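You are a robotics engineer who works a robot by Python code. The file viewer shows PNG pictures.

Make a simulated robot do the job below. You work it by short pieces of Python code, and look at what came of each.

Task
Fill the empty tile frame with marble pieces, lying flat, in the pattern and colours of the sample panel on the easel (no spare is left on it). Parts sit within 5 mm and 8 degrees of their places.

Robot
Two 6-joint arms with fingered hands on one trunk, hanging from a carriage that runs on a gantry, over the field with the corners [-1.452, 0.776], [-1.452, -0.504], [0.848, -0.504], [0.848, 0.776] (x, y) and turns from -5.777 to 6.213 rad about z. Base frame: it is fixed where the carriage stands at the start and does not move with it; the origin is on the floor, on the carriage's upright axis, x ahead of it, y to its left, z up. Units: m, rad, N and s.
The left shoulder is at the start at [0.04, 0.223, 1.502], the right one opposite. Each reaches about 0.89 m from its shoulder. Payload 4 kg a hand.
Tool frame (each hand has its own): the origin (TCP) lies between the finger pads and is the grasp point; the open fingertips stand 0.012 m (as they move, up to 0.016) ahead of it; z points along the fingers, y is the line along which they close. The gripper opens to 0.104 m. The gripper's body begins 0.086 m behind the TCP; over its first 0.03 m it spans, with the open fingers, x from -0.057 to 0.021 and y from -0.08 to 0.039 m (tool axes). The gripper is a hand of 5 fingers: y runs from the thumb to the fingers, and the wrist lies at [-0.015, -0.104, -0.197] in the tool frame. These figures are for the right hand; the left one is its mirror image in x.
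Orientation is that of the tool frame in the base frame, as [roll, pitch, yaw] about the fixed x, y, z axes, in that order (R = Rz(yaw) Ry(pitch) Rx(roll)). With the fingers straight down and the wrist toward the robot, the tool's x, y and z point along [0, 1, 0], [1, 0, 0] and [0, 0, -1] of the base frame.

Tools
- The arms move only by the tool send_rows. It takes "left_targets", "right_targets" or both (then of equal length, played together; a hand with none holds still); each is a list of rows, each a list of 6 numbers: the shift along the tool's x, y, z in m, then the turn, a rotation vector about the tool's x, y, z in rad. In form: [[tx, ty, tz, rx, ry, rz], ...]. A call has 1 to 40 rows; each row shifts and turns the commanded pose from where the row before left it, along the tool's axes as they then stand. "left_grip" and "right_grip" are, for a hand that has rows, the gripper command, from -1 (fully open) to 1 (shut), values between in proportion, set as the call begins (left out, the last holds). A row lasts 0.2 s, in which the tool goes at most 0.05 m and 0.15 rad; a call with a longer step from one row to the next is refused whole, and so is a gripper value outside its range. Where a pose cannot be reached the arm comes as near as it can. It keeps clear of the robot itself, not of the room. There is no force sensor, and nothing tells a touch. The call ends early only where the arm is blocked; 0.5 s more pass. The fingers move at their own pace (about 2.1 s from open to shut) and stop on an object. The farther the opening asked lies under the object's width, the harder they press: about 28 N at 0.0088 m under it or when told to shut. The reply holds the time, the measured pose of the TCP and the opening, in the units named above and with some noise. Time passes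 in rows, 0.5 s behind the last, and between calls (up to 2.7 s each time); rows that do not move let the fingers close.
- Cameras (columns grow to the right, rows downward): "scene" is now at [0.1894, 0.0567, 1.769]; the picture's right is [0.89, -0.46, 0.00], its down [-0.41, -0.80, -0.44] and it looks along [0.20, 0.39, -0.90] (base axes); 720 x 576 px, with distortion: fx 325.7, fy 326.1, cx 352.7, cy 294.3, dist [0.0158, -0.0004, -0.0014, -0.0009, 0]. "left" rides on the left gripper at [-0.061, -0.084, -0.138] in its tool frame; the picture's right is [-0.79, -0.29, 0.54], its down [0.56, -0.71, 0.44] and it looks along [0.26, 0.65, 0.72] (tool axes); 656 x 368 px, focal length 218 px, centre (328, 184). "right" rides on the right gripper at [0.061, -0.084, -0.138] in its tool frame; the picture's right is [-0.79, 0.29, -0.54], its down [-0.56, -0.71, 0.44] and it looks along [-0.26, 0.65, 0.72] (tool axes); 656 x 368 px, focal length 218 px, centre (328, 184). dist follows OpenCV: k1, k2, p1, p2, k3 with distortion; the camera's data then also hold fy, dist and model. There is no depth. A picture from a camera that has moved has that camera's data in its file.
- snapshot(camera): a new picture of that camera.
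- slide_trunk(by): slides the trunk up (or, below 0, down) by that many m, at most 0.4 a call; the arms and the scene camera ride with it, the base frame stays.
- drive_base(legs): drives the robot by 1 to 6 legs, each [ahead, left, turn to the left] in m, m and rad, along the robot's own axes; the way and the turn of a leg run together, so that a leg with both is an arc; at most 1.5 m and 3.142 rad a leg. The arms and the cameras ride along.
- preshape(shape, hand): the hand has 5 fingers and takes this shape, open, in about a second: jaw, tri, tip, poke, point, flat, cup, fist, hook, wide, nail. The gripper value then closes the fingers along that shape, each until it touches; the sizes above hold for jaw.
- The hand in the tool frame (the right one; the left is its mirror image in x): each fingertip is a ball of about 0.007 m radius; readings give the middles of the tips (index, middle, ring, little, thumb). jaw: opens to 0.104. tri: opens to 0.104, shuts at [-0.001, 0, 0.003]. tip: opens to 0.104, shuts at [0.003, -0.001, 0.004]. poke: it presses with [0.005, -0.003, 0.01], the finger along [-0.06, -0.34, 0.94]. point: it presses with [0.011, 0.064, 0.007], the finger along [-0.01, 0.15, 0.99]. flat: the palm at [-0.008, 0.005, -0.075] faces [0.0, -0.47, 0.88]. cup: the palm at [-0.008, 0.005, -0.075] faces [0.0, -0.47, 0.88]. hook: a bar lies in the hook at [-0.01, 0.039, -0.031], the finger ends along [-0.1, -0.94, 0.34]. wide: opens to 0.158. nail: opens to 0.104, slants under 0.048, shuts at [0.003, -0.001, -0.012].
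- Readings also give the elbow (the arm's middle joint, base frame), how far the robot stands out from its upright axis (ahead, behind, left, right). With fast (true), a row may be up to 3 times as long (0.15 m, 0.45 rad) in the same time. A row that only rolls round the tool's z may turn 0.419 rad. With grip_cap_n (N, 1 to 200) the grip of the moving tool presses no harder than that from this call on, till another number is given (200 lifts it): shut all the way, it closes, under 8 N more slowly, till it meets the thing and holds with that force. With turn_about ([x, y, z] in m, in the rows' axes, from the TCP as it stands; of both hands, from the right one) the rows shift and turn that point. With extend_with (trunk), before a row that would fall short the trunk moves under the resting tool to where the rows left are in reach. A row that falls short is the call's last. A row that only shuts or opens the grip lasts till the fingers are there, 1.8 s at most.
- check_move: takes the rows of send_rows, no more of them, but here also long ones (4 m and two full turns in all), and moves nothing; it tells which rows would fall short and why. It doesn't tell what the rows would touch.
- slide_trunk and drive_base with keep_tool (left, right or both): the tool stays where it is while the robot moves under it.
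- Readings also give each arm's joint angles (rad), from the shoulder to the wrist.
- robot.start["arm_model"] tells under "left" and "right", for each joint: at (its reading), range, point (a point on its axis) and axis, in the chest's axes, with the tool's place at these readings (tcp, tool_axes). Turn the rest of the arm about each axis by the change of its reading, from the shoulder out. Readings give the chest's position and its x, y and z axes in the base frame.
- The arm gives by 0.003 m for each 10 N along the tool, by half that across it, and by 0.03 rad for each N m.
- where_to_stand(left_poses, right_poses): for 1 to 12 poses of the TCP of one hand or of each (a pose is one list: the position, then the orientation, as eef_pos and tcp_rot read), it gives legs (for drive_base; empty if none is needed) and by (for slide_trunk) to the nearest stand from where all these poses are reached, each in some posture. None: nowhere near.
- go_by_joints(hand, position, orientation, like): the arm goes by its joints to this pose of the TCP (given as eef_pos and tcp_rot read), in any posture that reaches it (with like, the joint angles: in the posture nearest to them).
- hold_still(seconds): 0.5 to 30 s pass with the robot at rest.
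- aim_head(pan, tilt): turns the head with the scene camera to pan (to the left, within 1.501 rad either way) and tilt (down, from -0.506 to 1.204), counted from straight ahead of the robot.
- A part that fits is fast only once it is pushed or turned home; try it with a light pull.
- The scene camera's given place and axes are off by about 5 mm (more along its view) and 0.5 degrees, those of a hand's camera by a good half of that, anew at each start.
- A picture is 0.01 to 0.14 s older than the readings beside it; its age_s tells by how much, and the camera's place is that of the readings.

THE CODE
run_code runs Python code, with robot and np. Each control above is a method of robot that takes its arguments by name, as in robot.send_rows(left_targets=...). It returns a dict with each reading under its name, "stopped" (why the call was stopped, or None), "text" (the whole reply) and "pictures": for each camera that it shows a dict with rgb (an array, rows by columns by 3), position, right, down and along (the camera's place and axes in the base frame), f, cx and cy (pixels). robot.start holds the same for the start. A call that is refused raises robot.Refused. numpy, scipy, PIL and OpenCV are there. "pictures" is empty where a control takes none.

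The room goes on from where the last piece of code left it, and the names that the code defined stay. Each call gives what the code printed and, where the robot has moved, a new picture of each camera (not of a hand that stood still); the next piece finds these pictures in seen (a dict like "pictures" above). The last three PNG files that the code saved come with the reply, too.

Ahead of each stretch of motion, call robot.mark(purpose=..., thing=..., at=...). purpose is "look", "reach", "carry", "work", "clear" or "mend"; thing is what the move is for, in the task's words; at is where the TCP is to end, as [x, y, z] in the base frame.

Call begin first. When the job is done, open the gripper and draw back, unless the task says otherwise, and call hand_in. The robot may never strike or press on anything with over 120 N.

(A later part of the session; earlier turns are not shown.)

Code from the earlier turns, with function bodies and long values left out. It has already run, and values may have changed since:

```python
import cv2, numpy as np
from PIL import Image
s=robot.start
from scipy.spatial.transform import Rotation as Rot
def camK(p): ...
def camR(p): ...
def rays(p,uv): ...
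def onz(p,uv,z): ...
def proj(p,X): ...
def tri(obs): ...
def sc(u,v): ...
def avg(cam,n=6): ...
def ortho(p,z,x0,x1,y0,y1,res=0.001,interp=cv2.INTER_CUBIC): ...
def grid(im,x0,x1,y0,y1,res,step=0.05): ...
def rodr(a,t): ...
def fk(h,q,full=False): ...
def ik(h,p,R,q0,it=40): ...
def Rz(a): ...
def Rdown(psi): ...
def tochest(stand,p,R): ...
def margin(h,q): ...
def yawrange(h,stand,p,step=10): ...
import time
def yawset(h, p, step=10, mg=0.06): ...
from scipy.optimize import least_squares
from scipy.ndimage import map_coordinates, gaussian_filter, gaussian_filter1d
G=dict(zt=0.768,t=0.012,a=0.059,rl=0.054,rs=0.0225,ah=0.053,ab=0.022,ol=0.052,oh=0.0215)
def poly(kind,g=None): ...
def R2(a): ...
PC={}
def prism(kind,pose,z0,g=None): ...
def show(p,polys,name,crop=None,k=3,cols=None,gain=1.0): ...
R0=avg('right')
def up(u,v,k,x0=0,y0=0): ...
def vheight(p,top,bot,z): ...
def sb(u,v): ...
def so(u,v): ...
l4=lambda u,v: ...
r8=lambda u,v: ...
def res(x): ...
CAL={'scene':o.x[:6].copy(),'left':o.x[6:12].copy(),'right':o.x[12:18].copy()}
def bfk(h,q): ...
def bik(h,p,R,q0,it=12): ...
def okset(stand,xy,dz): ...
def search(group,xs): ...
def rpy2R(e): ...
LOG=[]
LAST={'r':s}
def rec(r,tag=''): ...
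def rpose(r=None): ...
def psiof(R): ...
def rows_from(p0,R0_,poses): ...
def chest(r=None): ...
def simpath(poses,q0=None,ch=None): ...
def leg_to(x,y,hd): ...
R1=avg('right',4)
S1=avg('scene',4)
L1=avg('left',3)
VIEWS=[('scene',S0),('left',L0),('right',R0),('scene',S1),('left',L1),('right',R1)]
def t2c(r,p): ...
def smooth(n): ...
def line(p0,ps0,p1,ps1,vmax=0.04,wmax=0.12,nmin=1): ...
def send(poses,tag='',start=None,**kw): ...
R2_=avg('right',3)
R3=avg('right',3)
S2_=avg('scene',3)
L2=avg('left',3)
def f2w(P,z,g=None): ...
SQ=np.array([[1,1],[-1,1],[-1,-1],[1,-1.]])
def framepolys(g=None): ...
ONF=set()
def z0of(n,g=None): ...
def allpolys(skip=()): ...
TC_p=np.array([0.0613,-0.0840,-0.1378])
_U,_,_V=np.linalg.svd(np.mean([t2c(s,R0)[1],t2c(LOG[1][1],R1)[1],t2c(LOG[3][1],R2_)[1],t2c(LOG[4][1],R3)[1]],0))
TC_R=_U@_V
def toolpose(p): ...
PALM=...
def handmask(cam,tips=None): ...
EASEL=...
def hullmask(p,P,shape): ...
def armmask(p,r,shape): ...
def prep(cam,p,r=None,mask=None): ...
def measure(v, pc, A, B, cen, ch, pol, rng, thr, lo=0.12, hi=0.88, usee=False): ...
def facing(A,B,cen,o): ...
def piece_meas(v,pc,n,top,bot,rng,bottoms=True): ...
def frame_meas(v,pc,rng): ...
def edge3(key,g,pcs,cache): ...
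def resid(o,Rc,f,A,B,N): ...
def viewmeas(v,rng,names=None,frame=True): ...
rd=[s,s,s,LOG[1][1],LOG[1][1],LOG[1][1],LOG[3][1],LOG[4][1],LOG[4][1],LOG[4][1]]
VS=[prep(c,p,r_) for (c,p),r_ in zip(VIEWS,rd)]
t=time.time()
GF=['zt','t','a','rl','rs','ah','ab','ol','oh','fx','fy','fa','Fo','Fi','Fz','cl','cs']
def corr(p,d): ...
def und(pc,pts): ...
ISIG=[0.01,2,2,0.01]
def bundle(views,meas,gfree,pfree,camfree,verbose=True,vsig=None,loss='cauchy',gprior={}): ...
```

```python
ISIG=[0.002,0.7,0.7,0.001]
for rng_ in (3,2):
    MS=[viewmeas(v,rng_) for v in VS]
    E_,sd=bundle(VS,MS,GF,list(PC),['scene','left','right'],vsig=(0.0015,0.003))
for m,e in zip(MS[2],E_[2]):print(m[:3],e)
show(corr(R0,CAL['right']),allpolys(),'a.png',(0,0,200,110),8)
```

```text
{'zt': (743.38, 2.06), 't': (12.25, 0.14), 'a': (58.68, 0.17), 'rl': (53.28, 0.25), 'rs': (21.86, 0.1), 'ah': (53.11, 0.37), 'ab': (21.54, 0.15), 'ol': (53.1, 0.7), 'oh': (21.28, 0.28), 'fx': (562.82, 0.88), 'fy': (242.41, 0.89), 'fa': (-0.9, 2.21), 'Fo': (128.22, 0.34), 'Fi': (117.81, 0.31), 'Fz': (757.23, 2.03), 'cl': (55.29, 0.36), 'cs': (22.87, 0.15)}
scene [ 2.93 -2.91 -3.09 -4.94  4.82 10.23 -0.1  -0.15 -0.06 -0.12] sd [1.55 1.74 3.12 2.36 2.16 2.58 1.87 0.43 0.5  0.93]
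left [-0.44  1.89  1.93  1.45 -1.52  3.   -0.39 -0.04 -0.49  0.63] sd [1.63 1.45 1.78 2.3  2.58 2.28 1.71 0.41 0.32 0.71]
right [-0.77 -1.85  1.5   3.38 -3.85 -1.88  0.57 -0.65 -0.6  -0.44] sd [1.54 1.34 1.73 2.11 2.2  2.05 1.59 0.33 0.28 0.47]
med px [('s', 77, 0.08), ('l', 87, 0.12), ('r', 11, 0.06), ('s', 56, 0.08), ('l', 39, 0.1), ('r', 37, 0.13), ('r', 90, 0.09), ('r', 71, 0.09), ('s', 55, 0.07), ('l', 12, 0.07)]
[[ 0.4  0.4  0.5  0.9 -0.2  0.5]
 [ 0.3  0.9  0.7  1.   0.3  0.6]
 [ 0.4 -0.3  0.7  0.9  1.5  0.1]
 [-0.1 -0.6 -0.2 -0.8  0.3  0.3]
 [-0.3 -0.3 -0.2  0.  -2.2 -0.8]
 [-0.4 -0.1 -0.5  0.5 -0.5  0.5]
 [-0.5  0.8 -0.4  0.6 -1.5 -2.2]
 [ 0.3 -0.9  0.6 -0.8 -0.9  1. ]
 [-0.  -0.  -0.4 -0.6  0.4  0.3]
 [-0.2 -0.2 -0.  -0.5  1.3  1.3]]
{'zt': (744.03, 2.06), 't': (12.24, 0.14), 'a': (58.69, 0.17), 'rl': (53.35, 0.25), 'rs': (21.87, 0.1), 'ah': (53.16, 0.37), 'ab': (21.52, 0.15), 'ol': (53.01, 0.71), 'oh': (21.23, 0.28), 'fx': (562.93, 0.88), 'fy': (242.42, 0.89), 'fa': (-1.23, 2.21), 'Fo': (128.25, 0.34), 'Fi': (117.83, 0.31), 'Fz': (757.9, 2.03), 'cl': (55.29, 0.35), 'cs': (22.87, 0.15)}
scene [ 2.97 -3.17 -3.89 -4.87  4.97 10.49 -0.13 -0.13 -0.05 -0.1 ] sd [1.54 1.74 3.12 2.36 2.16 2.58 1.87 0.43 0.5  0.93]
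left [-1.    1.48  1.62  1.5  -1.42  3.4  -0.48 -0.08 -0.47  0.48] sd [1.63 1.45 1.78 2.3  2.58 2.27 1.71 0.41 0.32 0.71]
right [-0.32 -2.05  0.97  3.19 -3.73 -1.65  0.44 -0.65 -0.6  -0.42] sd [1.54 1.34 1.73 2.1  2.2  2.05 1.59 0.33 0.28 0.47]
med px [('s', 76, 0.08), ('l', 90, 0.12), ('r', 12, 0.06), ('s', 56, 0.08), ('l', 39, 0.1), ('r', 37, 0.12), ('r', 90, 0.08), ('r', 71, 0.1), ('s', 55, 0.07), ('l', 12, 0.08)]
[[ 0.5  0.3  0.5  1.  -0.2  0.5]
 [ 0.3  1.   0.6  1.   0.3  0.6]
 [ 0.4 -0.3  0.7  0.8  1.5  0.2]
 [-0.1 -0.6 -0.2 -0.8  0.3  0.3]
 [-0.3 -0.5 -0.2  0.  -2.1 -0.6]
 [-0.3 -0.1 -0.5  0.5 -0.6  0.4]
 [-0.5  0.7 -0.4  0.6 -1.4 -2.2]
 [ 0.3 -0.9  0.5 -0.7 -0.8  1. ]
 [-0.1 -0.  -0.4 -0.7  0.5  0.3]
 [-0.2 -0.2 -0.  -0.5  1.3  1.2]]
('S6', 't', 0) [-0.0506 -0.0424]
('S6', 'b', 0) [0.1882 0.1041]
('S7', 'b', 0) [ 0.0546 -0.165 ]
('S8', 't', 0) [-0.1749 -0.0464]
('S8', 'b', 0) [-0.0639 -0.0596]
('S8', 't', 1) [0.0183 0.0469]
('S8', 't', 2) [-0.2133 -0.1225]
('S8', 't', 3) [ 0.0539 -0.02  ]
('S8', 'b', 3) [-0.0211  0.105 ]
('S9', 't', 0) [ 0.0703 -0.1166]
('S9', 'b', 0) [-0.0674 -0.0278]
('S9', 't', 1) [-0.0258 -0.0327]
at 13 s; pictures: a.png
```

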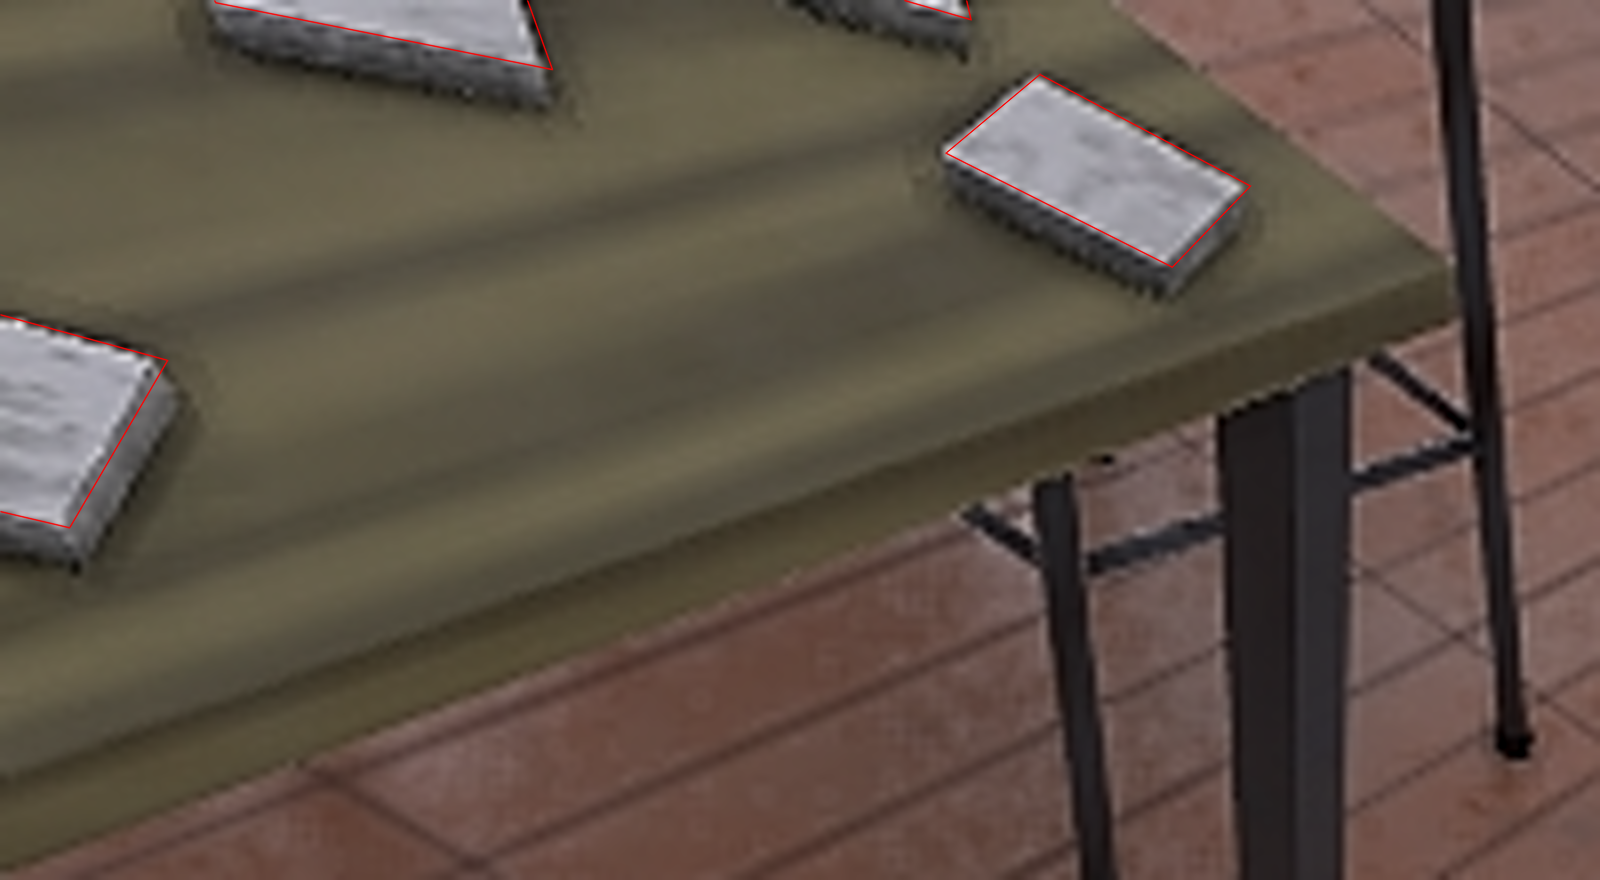

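```python
# sample pattern fit from the close picture
Rc1=corr(R1,CAL['right']);v1=VS[5]
def sq_verts(i,j,th,a,a0=0.06):
    p_=a0*(np.cos(th)+np.sin(th));return (SQ*a/2)@R2(th if (i+j)%2==0 else -th).T+[i*p_,j*p_]
u6=lambda u,v: up(u,v,6,130,80)
o2=np.array([u6(630,300),u6(777,430),u6(1068,1035),u6(933,1217),u6(492,1420),u6(372,1252),u6(190,765),u6(272,612)])
th=np.radians(22);o3=np.array([sq_verts(-1,1,th,.0586)[1],sq_verts(-1,1,th,.0586)[0],sq_verts(1,1,th,.0586)[0],sq_verts(1,1,th,.0586)[3],sq_verts(1,-1,th,.0586)[3],sq_verts(1,-1,th,.0586)[2],sq_verts(-1,-1,th,.0586)[2],sq_verts(-1,-1,th,.0586)[1]])
_,rv,tv=cv2.solvePnP(np.c_[o3,np.zeros(8)],o2,camK(Rc1),None,flags=cv2.SOLVEPNP_IPPE)
Rw=camR(Rc1).T@Rot.from_rotvec(rv.ravel()).as_matrix();tw=camR(Rc1).T@tv.ravel()+Rc1['position']
x=np.r_[tw,Rot.from_matrix(Rw).as_rotvec(),th,0.0586]
def pan(x,i,j): return np.c_[sq_verts(i,j,x[6],x[7]),np.zeros(4)]@Rot.from_rotvec(x[3:6]).as_matrix().T+x[:3]
for it in range(2):
    ms=[]
    for i in (-1,0,1):
        for j in (-1,0,1):
            T=pan(x,i,j)
            for k in range(4):
                m=measure(v1,Rc1,T[k],T[(k+1)%4],T.mean(0),'lum',-1,1.5,8)
                if m: ms.append((i,j,k,m))
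    N=und(Rc1,np.array([m[3]['pts'] for m in ms]))
    f=lambda x: resid(Rc1['position'],camR(Rc1),218,np.array([pan(x,i,j)[k] for i,j,k,m in ms]),np.array([pan(x,i,j)[(k+1)%4] for i,j,k,m in ms]),N).ravel()
    o=least_squares(f,x,loss='soft_l1',f_scale=0.2);x=o.x
print(len(ms),'theta',np.degrees(x[6]),'a',x[7],'centre',x[:3],'normal',Rot.from_rotvec(x[3:6]).as_matrix()[:,2],np.median(np.abs(o.fun)))
# rim depth: profile down the far inner wall
pc=corr(R3,CAL['right']);hs=np.arange(-0.003,0.0121,0.0005)
for A,B in (([-G['Fi'],-0.05],[-G['Fi'],0.03]),([-0.03,G['Fi']],[0.07,G['Fi']])):
    pr=[]
    for h in hs:
        uv=proj(pc,f2w(np.linspace(A,B,40),G['Fz']-h));pr.append(map_coordinates(VS[7]['lum'],[uv[:,1],uv[:,0]],order=1).mean())
    print(list(zip(np.round(hs*1000,1).tolist(),np.round(pr).astype(int).tolist())))
show(pc,[],'a.png',(0,90,120,160),12,gain=1.5)
```

```text
36 theta 22.400458233659833 a 0.05793016941462953 centre [0.563  0.5254 0.8941] normal [-0.0029 -0.8844  0.4668] 0.07932383712026608
[(-3.0, 107), (-2.5, 109), (-2.0, 112), (-1.5, 115), (-1.0, 116), (-0.5, 111), (0.0, 98), (0.5, 78), (1.0, 56), (1.5, 39), (2.0, 29), (2.5, 27), (3.0, 29), (3.5, 30), (4.0, 32), (4.5, 33), (5.0, 34), (5.5, 34), (6.0, 35), (6.5, 36), (7.0, 38), (7.5, 41), (8.0, 46), (8.5, 51), (9.0, 57), (9.5, 62), (10.0, 66), (10.5, 68), (11.0, 70), (11.5, 71), (12.0, 71)]
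[(-3.0, 101), (-2.5, 101), (-2.0, 99), (-1.5, 96), (-1.0, 92), (-0.5, 86), (0.0, 80), (0.5, 72), (1.0, 65), (1.5, 58), (2.0, 51), (2.5, 46), (3.0, 42), (3.5, 40), (4.0, 40), (4.5, 41), (5.0, 41), (5.5, 43), (6.0, 45), (6.5, 47), (7.0, 49), (7.5, 50), (8.0, 52), (8.5, 54), (9.0, 55), (9.5, 56), (10.0, 58), (10.5, 60), (11.0, 63), (11.5, 66), (12.0, 70)]
at 13 s; pictures: a.png
```

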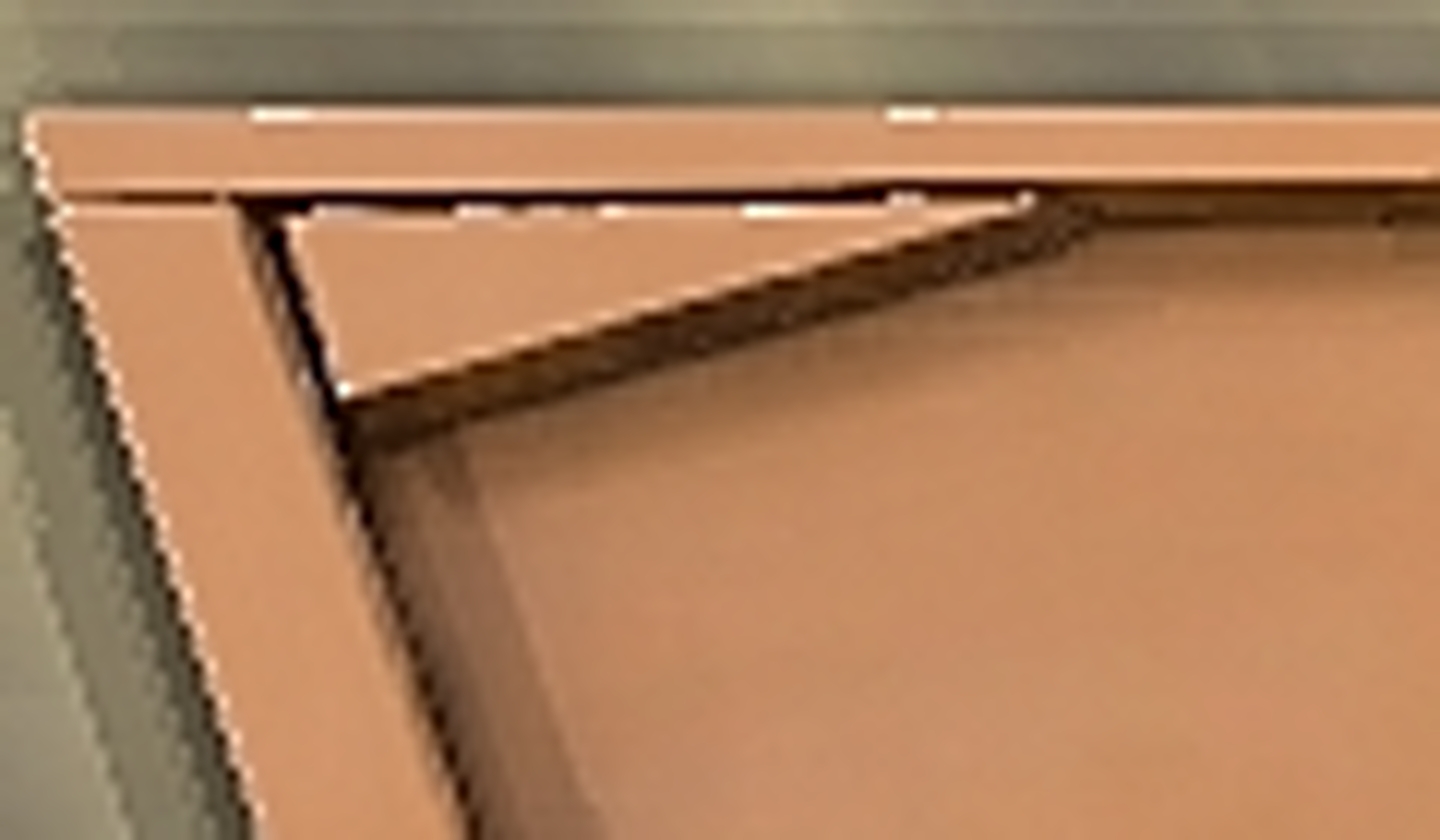

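```python
G['Ff']=G['Fz']-0.008
TH=np.radians(22.5);PP=0.06*(np.cos(TH)+np.sin(TH));D=np.radians
SL={'C':('S',0,0,TH)}
for k,(e,c,a,o_,r_) in enumerate([('TM','TR','At','Ot','Rtr'),('ML','TL','Al','Ol','Rtl'),('BM','BL','Ab','Ob','Rbl'),('MR','BR','Ar','Or','Rbr')]):
    Q_=R2(k*np.pi/2);an=k*np.pi/2
    SL[e]=('S',*(Q_@[0,PP]),-TH+an);SL[c]=('S',*(Q_@[PP,PP]),TH+an)
    SL[a]=('A',*(Q_@[-PP/2,1.5*PP-0.00075-0.0527/3]),-np.pi/2+an)
    SL[o_]=('O',*(Q_@[PP/2,1.5*PP-0.00075-0.0214/3]),-np.pi/2+an)
    SL[r_]=('R',*(Q_@[PP/2,PP/2]),np.pi/2+an)
def slotpose(k):
    kind,x,y,a=SL[k];return np.r_[f2w([x,y],0)[0,:2],a+G['fa']]
def wrap(a): return (a+np.pi)%(2*np.pi)-np.pi
def feas(stand,xy,psi,z=0.765):
    p,R=tochest(stand,[xy[0],xy[1],z],Rdown(psi));rel=wrap(psi-stand[2]);best=-1
    q,e=ik('right',p,R,[0.0,0.2,0,1.6,0.3*rel,-1.1,-0.9*rel],40)
    return (margin('right',q) if e<5e-4 else -1),q
def curstand():
    c,Cx=chest();return (c[0],c[1],np.arctan2(Cx[1,0],Cx[0,0]),c[2])
def pinches(k):
    # allowed pinch headings at the place (slot frame), and the piece's symmetries
    kind=SL[k][0]
    if kind=='S': return ([0,90,180,270] if k=='C' else [90,270] if k in('TM','ML','BM','MR') else [0,180]),[0,90,180,270]
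    if kind=='A': return [90,270],[0]
    if kind=='O': return [11.25,191.25],[0]
    return [67.5,112.5,247.5,292.5],[0,180]
def options(n,k,stand=None,stand2=None):
    stand=stand or curstand();stand2=stand2 or stand;sp=slotpose(k);ds,sy=pinches(k);out=[]
    for d in ds:
        pl=stand2[2]+wrap(sp[2]+D(d)-stand2[2]);m2,q2=feas(stand2,sp,pl)
        if m2<0.03: continue
        for y in sy:
            pk=stand[2]+wrap(PC[n][2]+D(y+d)-stand[2]);m1,q1=feas(stand,PC[n],pk,0.757)
            if m1>0.03: out.append((round(abs(np.degrees(pl-pk))),d,y,round(np.degrees(pk)),round(np.degrees(pl)),round(m1,2),round(m2,2),round(q1[5],2),round(q2[5],2)))
    return [tuple(float(v) for v in o) for o in sorted(out)]
for n,k in [('AG3','At'),('AG3','Ar'),('AG2','At'),('AG2','Ar'),('AG2','Ab'),('OD2','Ot'),('OD2','Or'),('OD2','Ob'),('OD3','Ot'),('OD3','Or'),('OD3','Ob'),('S6','C'),('S9','C'),('S5','TM'),('S7','MR'),('S7','BM'),('S8','TR'),('S8','BR'),('RG3','Rtr'),('RG2','Rtr'),('RD3','Rbr')]:
    print(n,k,options(n,k)[:3])
im=np.full((700,700,3),255,np.uint8)
for k in SL:
    V=poly(SL[k][0])@R2(SL[k][3]).T+SL[k][1:3];cv2.polylines(im,[np.round((V*[1,-1]*2800+350)*16).astype(np.int32)],True,(0,0,0),1,cv2.LINE_AA,4);cv2.putText(im,k,(int(SL[k][1]*2800+335),int(-SL[k][2]*2800+355)),0,0.5,(200,0,0))
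for P in framepolys()[1:2]+framepolys()[3:]:
    V=P[:,:2]-[G['fx'],G['fy']];cv2.polylines(im,[np.round((V*[1,-1]*2800+350)*16).astype(np.int32)],True,(160,90,0),1,cv2.LINE_AA,4)
Image.fromarray(im).save('a.png')
```

```text
AG3 At []
AG3 Ar []
AG2 At []
AG2 Ar []
AG2 Ab [(94.0, 90.0, 0.0, 86.0, 180.0, 0.39, 0.32, -0.83, -1.21)]
OD2 Ot [(144.0, 191.25, 0.0, 245.0, 101.0, 0.26, 0.34, -1.75, -0.85)]
OD2 Or [(126.0, 11.25, 0.0, 65.0, 191.0, 0.68, 0.67, -0.89, -1.24), (234.0, 191.25, 0.0, 245.0, 11.0, 0.26, 0.11, -1.75, -1.65)]
OD2 Ob []
OD3 Ot [(6.0, 191.25, 0.0, 96.0, 101.0, 0.98, 0.34, -0.39, -0.85)]
OD3 Or [(84.0, 191.25, 0.0, 96.0, 11.0, 0.98, 0.11, -0.39, -1.65)]
OD3 Ob []
S6 C [(32.0, 90.0, 270.0, 144.0, 112.0, 0.27, 0.11, -0.19, -0.77), (32.0, 180.0, 270.0, 234.0, 202.0, 0.55, 0.46, -1.46, -1.45), (58.0, 90.0, 180.0, 54.0, 112.0, 0.48, 0.11, -1.02, -0.77)]
S9 C [(11.0, 90.0, 180.0, 123.0, 112.0, 0.43, 0.11, -0.58, -0.77), (11.0, 180.0, 180.0, 213.0, 202.0, 0.63, 0.46, -1.33, -1.45), (79.0, 90.0, 90.0, 33.0, 112.0, 0.13, 0.11, -1.3, -0.77)]
S5 TM [(25.0, 90.0, 180.0, 93.0, 67.0, 0.91, 0.15, -0.54, -1.09), (65.0, 90.0, 90.0, 3.0, 67.0, 0.59, 0.15, -1.42, -1.09), (155.0, 270.0, 0.0, 93.0, 247.0, 0.91, 0.29, -0.54, -1.72)]
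S7 MR [(20.0, 90.0, 90.0, -42.0, -23.0, 0.08, 0.07, -1.68, -1.94), (20.0, 270.0, 90.0, 138.0, 157.0, 0.21, 0.53, 0.46, -0.98), (70.0, 90.0, 180.0, 48.0, -23.0, 0.26, 0.07, -0.85, -1.94)]
S7 BM [(20.0, 90.0, 0.0, 228.0, 247.0, 0.55, 0.12, -1.38, -1.88), (110.0, 90.0, 270.0, 138.0, 247.0, 0.21, 0.12, 0.46, -1.88), (200.0, 90.0, 180.0, 48.0, 247.0, 0.26, 0.12, -0.85, -1.88)]
S8 TR [(4.0, 0.0, 180.0, 19.0, 22.0, 0.23, 0.24, -1.23, -1.55), (4.0, 180.0, 180.0, 199.0, 202.0, 0.17, 0.58, -0.77, -1.43), (86.0, 180.0, 270.0, 289.0, 202.0, 0.21, 0.58, -1.55, -1.43)]
S8 BR [(86.0, 180.0, 180.0, 199.0, 112.0, 0.17, 0.09, -0.77, -0.67), (94.0, 180.0, 0.0, 19.0, 112.0, 0.23, 0.09, -1.23, -0.67), (176.0, 180.0, 270.0, 289.0, 112.0, 0.21, 0.09, -1.55, -0.67)]
RG3 Rtr [(74.0, 67.5, 180.0, 83.0, 157.0, 0.7, 0.49, -0.55, -1.02), (106.0, 247.5, 0.0, 83.0, -23.0, 0.7, 0.13, -0.55, -1.87)]
RG2 Rtr [(15.0, 67.5, 180.0, 142.0, 157.0, 0.74, 0.49, -0.81, -1.02), (165.0, 247.5, 0.0, 142.0, -23.0, 0.74, 0.13, -0.81, -1.87)]
RD3 Rbr [(17.0, 112.5, 180.0, 96.0, 112.0, 0.77, 0.1, -0.74, -0.73), (17.0, 247.5, 180.0, 231.0, 247.0, 0.33, 0.11, -1.68, -1.89), (163.0, 112.5, 0.0, 276.0, 112.0, 0.09, 0.1, -1.92, -0.73)]
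at 13 s; pictures: a.png
```

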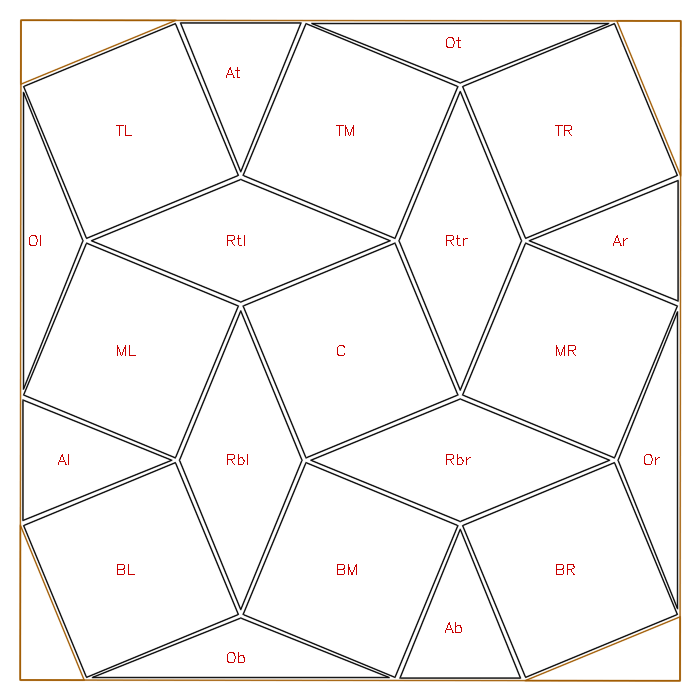

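```python
def gv(w): return float(np.clip(1-2*w/0.104,-1,1))
def fingermask(r):
    # palm plus capsules for thumb and fingers at the present opening
    p=dict(position=TC_p,right=TC_R[0],down=TC_R[1],along=TC_R[2],f=218.,cx=328.,cy=184.);p=corr(p,CAL['right'])
    m=np.zeros((368,656),np.uint8);cv2.fillPoly(m,[np.array([(376,150),(380,132),(400,124),(430,126),(480,148),(550,160),(610,186),(656,176),(656,368),(530,368),(480,340),(440,300),(424,266),(400,230),(385,180)],np.int32)],1)
    T=np.array(r['right_fingertips'])
    def caps(pts,rad):
        for (a,b),(ra,rb) in zip(zip(pts[:-1],pts[1:]),zip(rad[:-1],rad[1:])):
            for u in np.linspace(0,1,10):
                X=np.array(a)+(np.array(b)-np.array(a))*u;z=(X-p['position'])@camR(p)[2]
                cv2.circle(m,tuple(np.round(proj(p,X)[0]).astype(int).tolist()),int((ra+(rb-ra)*u)*218/z+2),1,-1)
    caps([T[4],[T[4][0],0.75*T[4][1]-0.012,-0.035],[0.003,-0.035,-0.075]],[0.0095,0.0125,0.019])
    for k in (0,1): caps([T[k],[T[k][0],0.5*T[k][1]+0.028,-0.03],[T[k][0],0.025,-0.065]],[0.009,0.0105,0.012])
    return m>0
HELD=[None]
def locate(v,free=(),rngs=(4,2),psig=(0.004,0.004,0.06),vsig=(0.0008,0.002),skip=()):
    # refine this view's pose (and the poses of the pieces in free) against the map
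    d=np.zeros(6);free=list(free);x0={n:PC[n].copy() for n in free};names=[n for n in PC if n!=HELD[0] and n not in skip]
    sig=np.r_[[vsig[0]]*3+[vsig[1]]*3,list(psig)*len(free)];x=np.zeros(len(sig));raw_=v.get('raw',v['p']);v['raw']=raw_
    for rg in rngs:
        v['p']=corr(raw_,x[:6]);ms=viewmeas2(v,rg,names)
        if not ms: break
        pc0=corr(v['p'],CAL['right']);N=und(pc0,np.array([m[3]['pts'] for m in ms]))
        sg=np.array([m[3]['sig'] for m in ms])
        # map error of 0.3 mm on things that are held fixed
        cache={};E0=np.array([edge3(m[:3],G,PC,cache) for m in ms]);dist=(E0.mean(1)-pc0['position'])@camR(pc0)[2]
        sg=np.hypot(sg,np.array([0 if m[0] in free else 0.0002 if m[0]=='F' or m[0] in ONF else 0.0005 for m in ms])*218/dist)
        def fun(x):
            pcs=dict(PC);pcs.update({n:x0[n]+x[6+3*i:9+3*i] for i,n in enumerate(free)});cache={}
            E=np.array([edge3(m[:3],G,pcs,cache) if m[0] in free else e for m,e in zip(ms,E0)]);pc=corr(corr(raw_,x[:6]),CAL['right'])
            return (resid(pc['position'],camR(pc),pc['f'],E[:,0],E[:,1],N)/sg[:,None]).ravel()
        for it in range(6):
            r0=fun(x)
            if it in(0,3):J=np.array([(fun(x+np.eye(len(x))[i]*sig[i]*1e-3)-r0)/1e-3 for i in range(len(x))]).T
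            w=1/(1+(r0/(6.0 if it<2 else 2.0))**2);H=J.T@(J*w[:,None])+np.eye(len(x));x=x-np.linalg.solve(H,J.T@(w*r0)+x/sig)*sig
        for i,n in enumerate(free):PC[n]=x0[n]+x[6+3*i:9+3*i]
    v['p']=corr(raw_,x[:6]);v['ms']=ms;sd=np.sqrt(np.diag(np.linalg.inv(H)))*sig
    e=(fun(x).reshape(-1,2)*sg[:,None])
    print(' view corr',np.round(x[:6]*1000,1),'edges',len(ms),'med px %.2f'%np.median(np.abs(e)))
    for i,n in enumerate(free):print('  ',n,'moved mm/deg',np.round(x[6+3*i:9+3*i]*[1e3,1e3,57.3],2),'sd',np.round(sd[6+3*i:9+3*i]*[1e3,1e3,57.3],2),'edges',sum(m[0]==n for m in ms))
    return toolpose(v['p'])
def viewmeas2(v,rng,names): return viewmeas(v,rng,names)
CUR={}
def look(free=(),n=3,keep=True,**kw):
    ims=[robot.snapshot(camera='right')['pictures']['right'] for i in range(n)]
    p=dict(ims[-1]);p['rgb']=np.mean([np.asarray(i['rgb'],np.float32) for i in ims],0)
    v=prep('right',p,mask=fingermask(LAST['r']));v['r']=LAST['r']
    CUR['v']=v;CUR['T']=locate(v,free,**kw);P,R=CUR['T']
    print(' tool',np.round(P*1000,2),'psi %.2f'%np.degrees(psiof(R)),'tilt',np.round(R[:2,2]*1000,1))
    if keep:HV.append(v)
    return v
HV=[]
robot.mark(purpose='reach',thing='white square marble piece',at=[float(PC['S9'][0]),float(PC['S9'][1]),0.758])
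p,R=toolpose(R3);psi=PC['S9'][2]+D(270)
poses=line(p,psiof(R),np.r_[PC['S9'][:2],0.79],psi)
r=send(poses,'hover',start=(p,R),right_grip=gv(0.076));print(r['right_fingertips'])
v=look(['S9','AG2'])
def overlay(v,name='a.png',crop=(140,110,440,368),k=5,extra=[],gain=1.25,mask=False):
    pc=corr(v['p'],CAL['right']);P,R=toolpose(v['p']);polys=allpolys(skip=[HELD[0]]);cols=[(255,0,0)]*len(polys)
    for T in np.array(v['r']['right_fingertips'])[[0,1,4]]:
        c=P+R@T;d=c-pc['position'];d/=np.linalg.norm(d);a=np.cross(d,[0,0,1.]);a/=np.linalg.norm(a);b=np.cross(d,a)
        polys.append(np.array([c+0.007*(np.cos(t)*a+np.sin(t)*b) for t in np.linspace(0,2*np.pi,24)]));cols.append((0,255,255))
    for e in extra:polys.append(e);cols.append((0,255,0))
    q=dict(pc)
    if mask:q['rgb']=np.asarray(pc['rgb'])*np.where(v['mask'][...,None],[1,1,1.5],[1,1,1])
    show(q,polys,name,crop,k,cols,gain)
overlay(v,mask=True)
```

```text
hover t 15.0 pos [0.7495 0.1522 0.7895] err mm [-2.2  1.3 -0.5] rot err [-0.0027 -0.0006  0.007 ] w 0.0766
["right joints allow a turn about the tool's z of: [0.524, -2.269]"]
[[0.0092, 0.0442, 0.0032], [-0.0098, 0.0452, 0.0037], [-0.0259, -0.0072, -0.055], [-0.0423, -0.0092, -0.0617], [-0.0002, -0.0457, 0.0027]]
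 view corr [ 0.   0.5 -0.6 -0.3 -0.3 -1. ] edges 31 med px 0.11
   S9 moved mm/deg [ 0.09  0.46 -0.29] sd [0.17 0.18 0.31] edges 4
   AG2 moved mm/deg [-0.49 -0.26 -0.19] sd [0.54 0.25 1.85] edges 3
 tool [749.89 152.75 788.93] psi 123.88 tilt [ 0.3 -2.3]
at 15 s; pictures: scene, right, a.png
```

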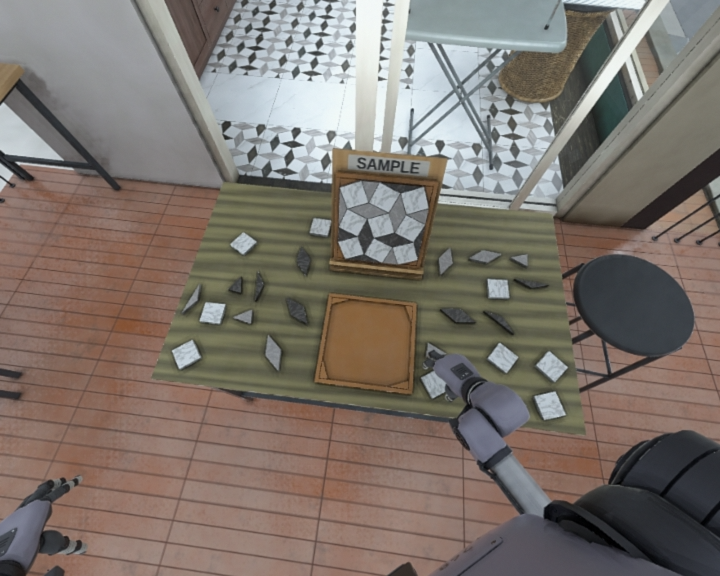

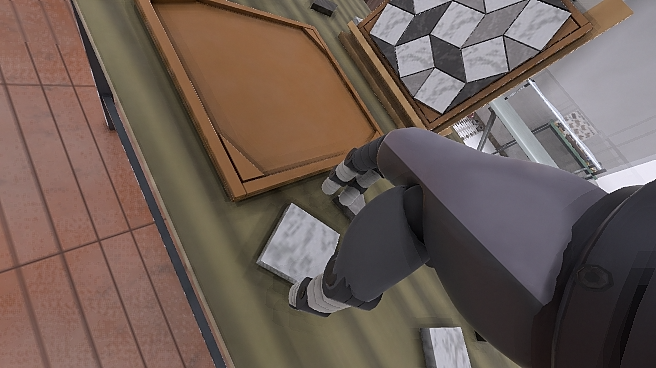

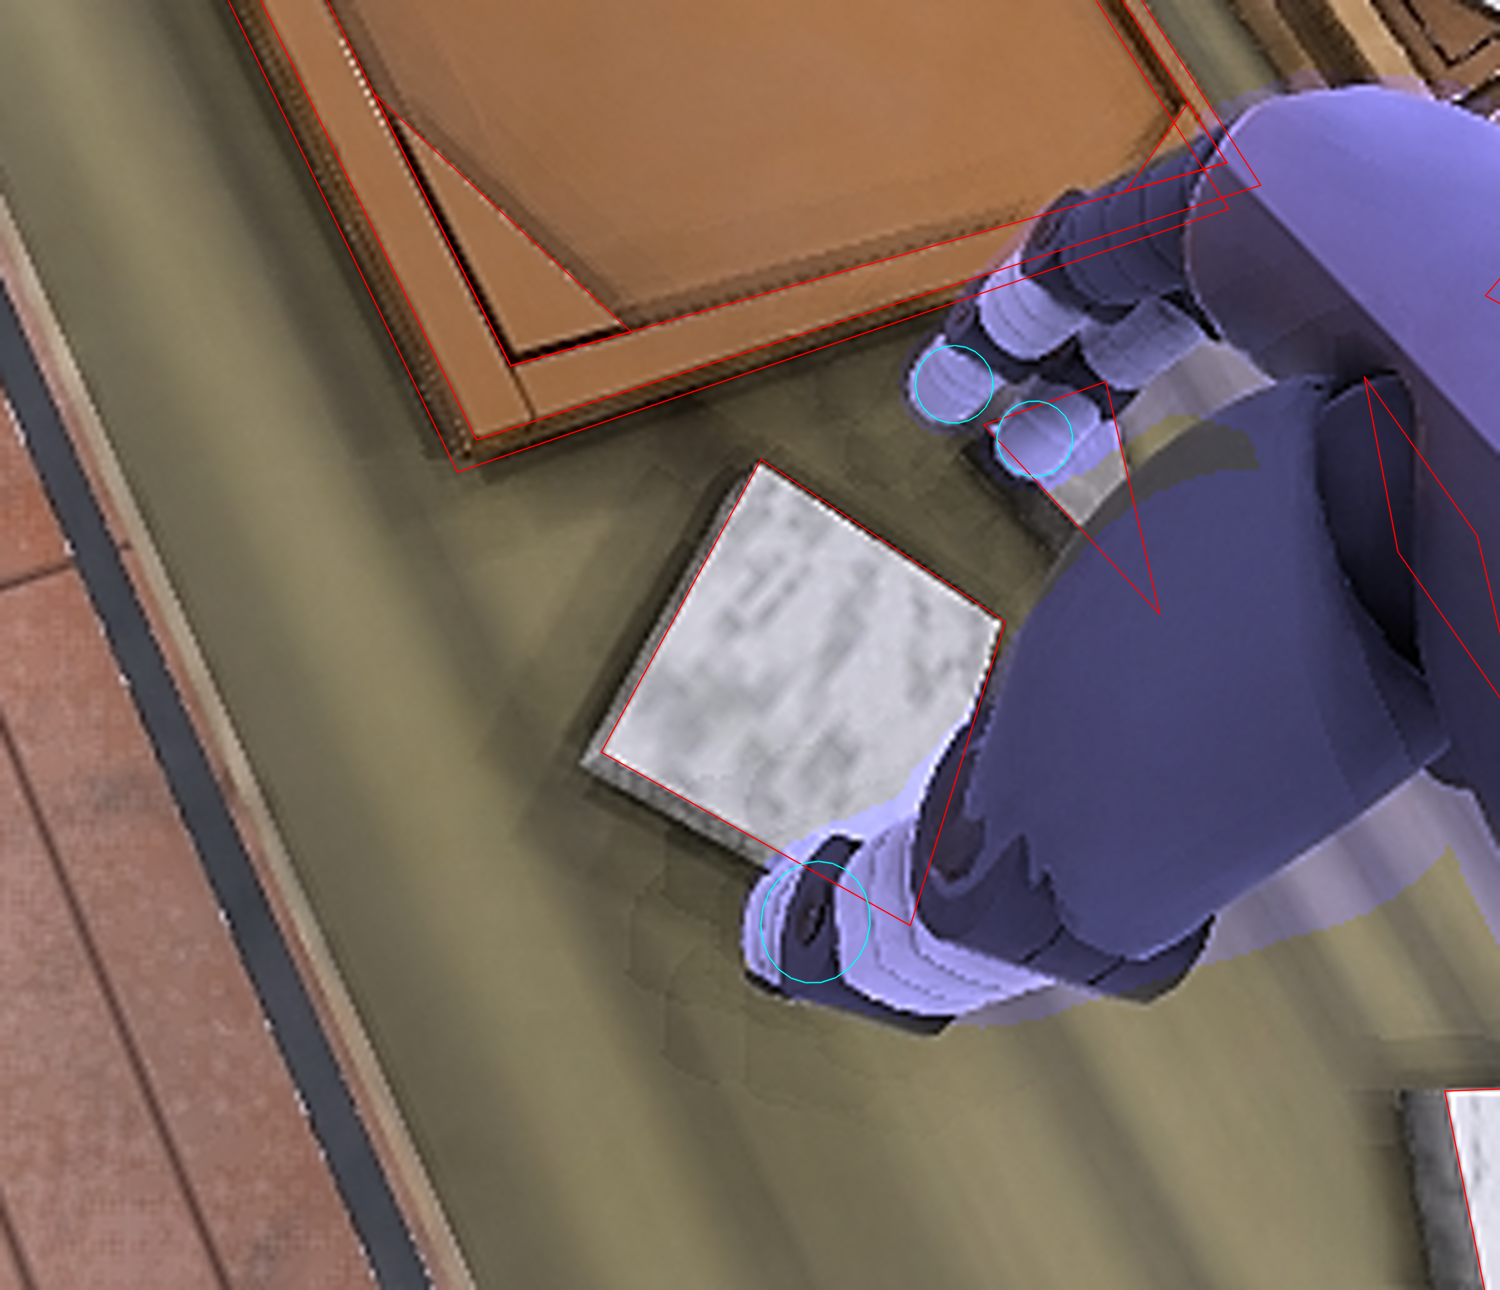

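```python
def fingermask(r):
    p=dict(position=TC_p,right=TC_R[0],down=TC_R[1],along=TC_R[2],f=218.,cx=328.,cy=184.);p=corr(p,CAL['right'])
    m=np.zeros((368,656),np.uint8);cv2.fillPoly(m,[np.array([(376,150),(380,132),(400,124),(430,126),(480,148),(550,160),(610,186),(656,176),(656,368),(530,368),(480,340),(440,300),(424,266),(400,230),(385,180)],np.int32)],1)
    T=np.array(r['right_fingertips'])
    def caps(pts,rad):
        for (a,b),(ra,rb) in zip(zip(pts[:-1],pts[1:]),zip(rad[:-1],rad[1:])):
            for u in np.linspace(0,1,10):
                X=np.array(a)+(np.array(b)-np.array(a))*u;z=(X-p['position'])@camR(p)[2]
                cv2.circle(m,tuple(np.round(proj(p,X)[0]).astype(int).tolist()),int((ra+(rb-ra)*u)*218/z+2),1,-1)
    caps([T[4],[T[4][0],0.75*T[4][1]-0.013,-0.035],[0.003,0.25*T[4][1]-0.019,-0.062],[0.003,-0.025,-0.08]],[0.0095,0.012,0.018,0.016])
    for k in (0,1): caps([T[k],[T[k][0],0.5*T[k][1]+0.028,-0.03],[T[k][0],0.025,-0.065]],[0.009,0.0105,0.012])
    return m>0
P,R=CUR['T'];psi=PC['S9'][2]+D(270)
tg=np.r_[PC['S9'][:2],G['zt']+0.0107-0.0008]
poses=[(np.r_[tg[:2],z],Rdown(psi)) for z in (0.776,0.764,0.757,tg[2])]
r=send(poses,'down',start=(P,R));print(r['right_fingertips'],'target',tg)
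v=look(['S9'])
overlay(v,mask=True)
```

```text
down t 16.3 pos [0.7522 0.1489 0.7559] err mm [ 0.4 -2.4  2. ] rot err [ 0.0003  0.0062 -0.004 ] w 0.076
["right joints allow a turn about the tool's z of: [0.698, -2.443]"]
[[0.0092, 0.0442, 0.0032], [-0.0099, 0.0449, 0.0029], [-0.0259, -0.0072, -0.055], [-0.0423, -0.0092, -0.0617], [-0.0002, -0.0457, 0.0027]] target [0.7518 0.1513 0.7539]
 view corr [ 1.1 -0.2 -0.1 -0.6 -1.2  0.2] edges 21 med px 0.21
   S9 moved mm/deg [ 0.1  -0.08  0.06] sd [0.18 0.21 0.29] edges 3
 tool [751.48 150.29 756.1 ] psi 122.91 tilt [-4.4  0.3]
at 16 s; pictures: scene, right, a.png
```

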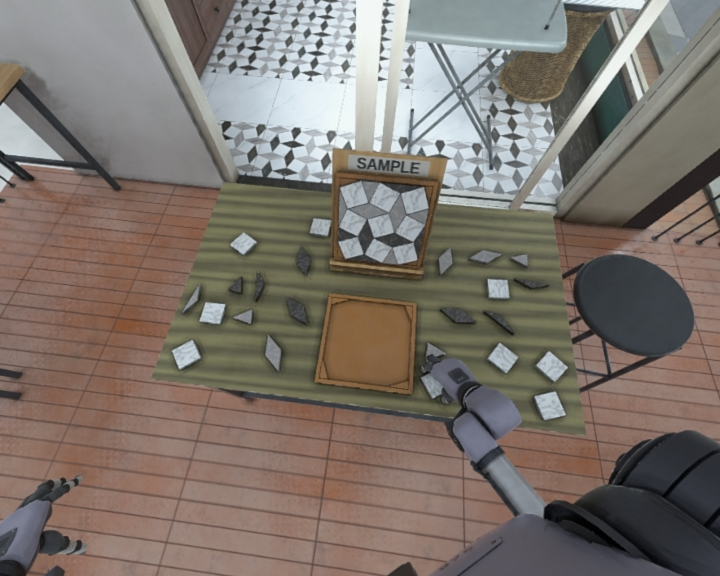

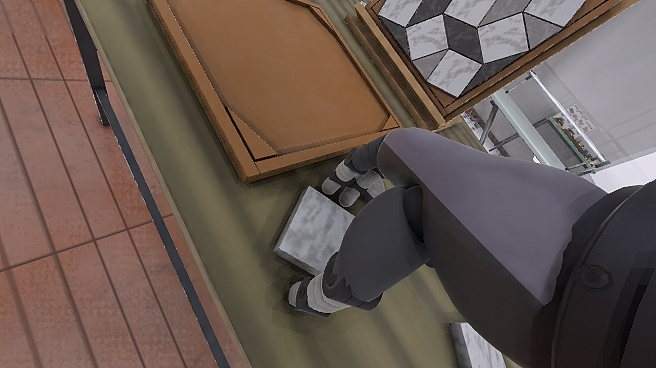

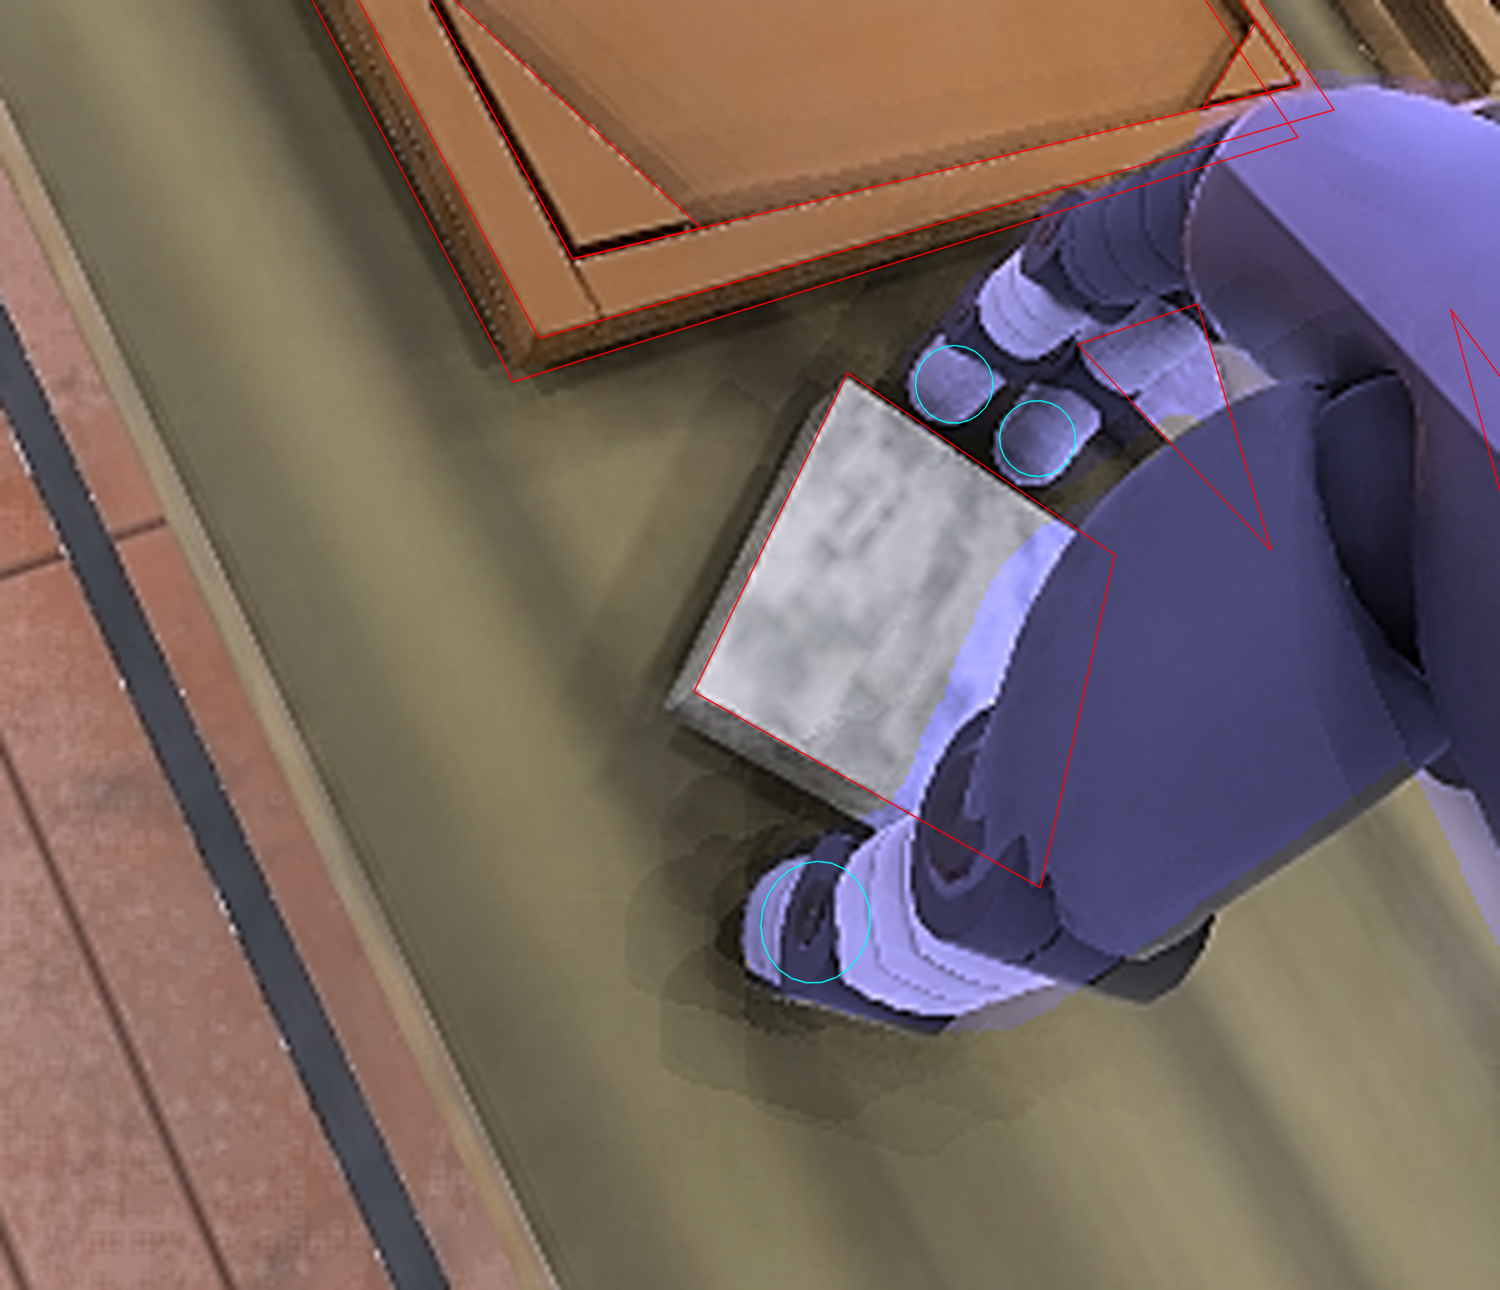

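```python
P,R=CUR['T']
cmd=(tg.copy(),Rdown(psi))
poses=[(tg+[0,0,0.0056],Rdown(psi))]
r=send(poses,'rise',start=cmd,right_grip=gv(0.066));print(r['right_fingertips'])
v=look(['S9'])
```

```text
rise t 17.0 pos [0.7525 0.1486 0.7591] err mm [ 0.7 -2.7 -0.4] rot err [-0.0038  0.0011 -0.006 ] w 0.0632
["right joints allow a turn about the tool's z of: [0.698, -2.443]"]
[[0.0089, 0.0392, 0.0039], [-0.01, 0.0375, 0.004], [-0.0258, -0.0064, -0.0561], [-0.0423, -0.0092, -0.0617], [-0.0003, -0.0356, 0.0038]]
 view corr [-0.1 -0.2 -0.5  0.5 -1.1 -0.4] edges 21 med px 0.19
   S9 moved mm/deg [ 0.24 -0.12 -0.54] sd [0.18 0.23 0.32] edges 3
 tool [752.78 149.68 758.68] psi 122.93 tilt [-1.6 -3.9]
at 17 s; pictures: scene, right
```

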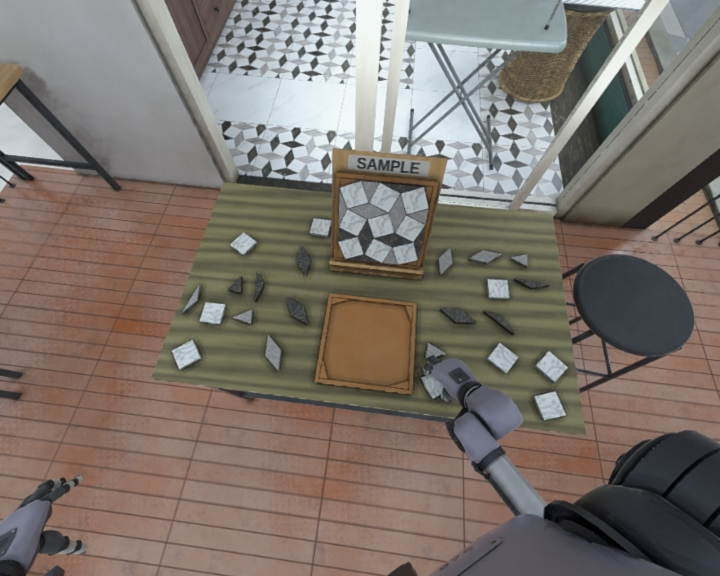

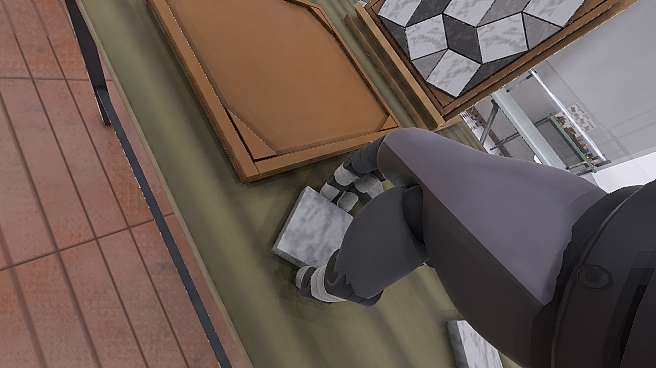

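```python
Z6=[[0.]*6]
cmd=poses[-1]
r=rec(robot.send_rows(right_targets=Z6,right_grip=1.0,grip_cap_n=10),'close');print(r['clock'],r['right_grip_width'],r['right_fingertips'],r['text'].split('\n')[-3:])
v=look(['S9'])
def piece6(n):
    c=PC[n];return np.r_[c[:2],z0of(n)+G['t']],Rz(c[2])
P,R=CUR['T'];c,Rp=piece6('S9');INH={'p':R.T@(c-P),'R':R.T@Rp};print(INH)
robot.mark(purpose='carry',thing='white square marble piece',at=[*map(float,slotpose('C')[:2]),0.765])
poses=[(cmd[0]+[0,0,dz],cmd[1]) for dz in (0.006,0.016,0.03)]
r=send(poses,'lift',start=cmd);print(r['right_fingertips'])
HELD[0]='S9'
v=look()
def heldprism(T=None,I=None):
    P,R=T or CUR['T'];I=I or INH;L=poly(HELD[0][0]);top=np.c_[L,np.zeros(len(L))];bot=top-[0,0,G['t']]
    return [(X@I['R'].T+I['p'])@R.T+P for X in (top,bot)]
overlay(v,extra=heldprism(),mask=False)
```

```text
18.5 0.0528 [[0.009, 0.0332, 0.0038], [-0.0099, 0.0334, 0.0047], [-0.0254, -0.0069, -0.0601], [-0.0427, -0.0094, -0.066], [0.0004, -0.0338, 0.0028]] ['chest position: [0.6513, -0.1989, 1.3623]', 'chest axes: [[-0.5902, 0.8073, 0.0], [-0.8073, -0.5902, 0.0], [0.0, 0.0, 1.0]]', 'head pan, tilt: [-0.497, 1.15]']
 view corr [-0.1 -0.3 -0.4  0.6 -1.1 -0.5] edges 21 med px 0.19
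   S9 moved mm/deg [ 0.82 -1.37 -0.14] sd [0.18 0.23 0.32] edges 3
 tool [752.77 149.71 758.58] psi 122.94 tilt [-1.1 -4. ]
{'p': array([-0.0002, -0.0001,  0.0023]), 'R': array([[ 1.    ,  0.0071,  0.0031],
       [ 0.0071, -1.    , -0.0027],
       [ 0.0031,  0.0028, -1.    ]])}
lift t 19.6 pos [0.7508 0.1483 0.7894] err mm [-1.  -3.  -0.1] rot err [-0.0055  0.     -0.006 ] w 0.0528
["right joints allow a turn about the tool's z of: [0.524, -2.269]"]
[[0.009, 0.0332, 0.0038], [-0.0099, 0.0334, 0.0047], [-0.027, -0.0042, -0.0656], [-0.0431, -0.0072, -0.07], [0.0004, -0.0338, 0.0028]]
 view corr [-0.2 -0.3  0.8 -0.2 -1.4  0.2] edges 23 med px 0.16
 tool [751.38 148.77 789.65] psi 122.85 tilt [ 0.4 -4. ]
at 20 s; pictures: scene, right, a.png
```

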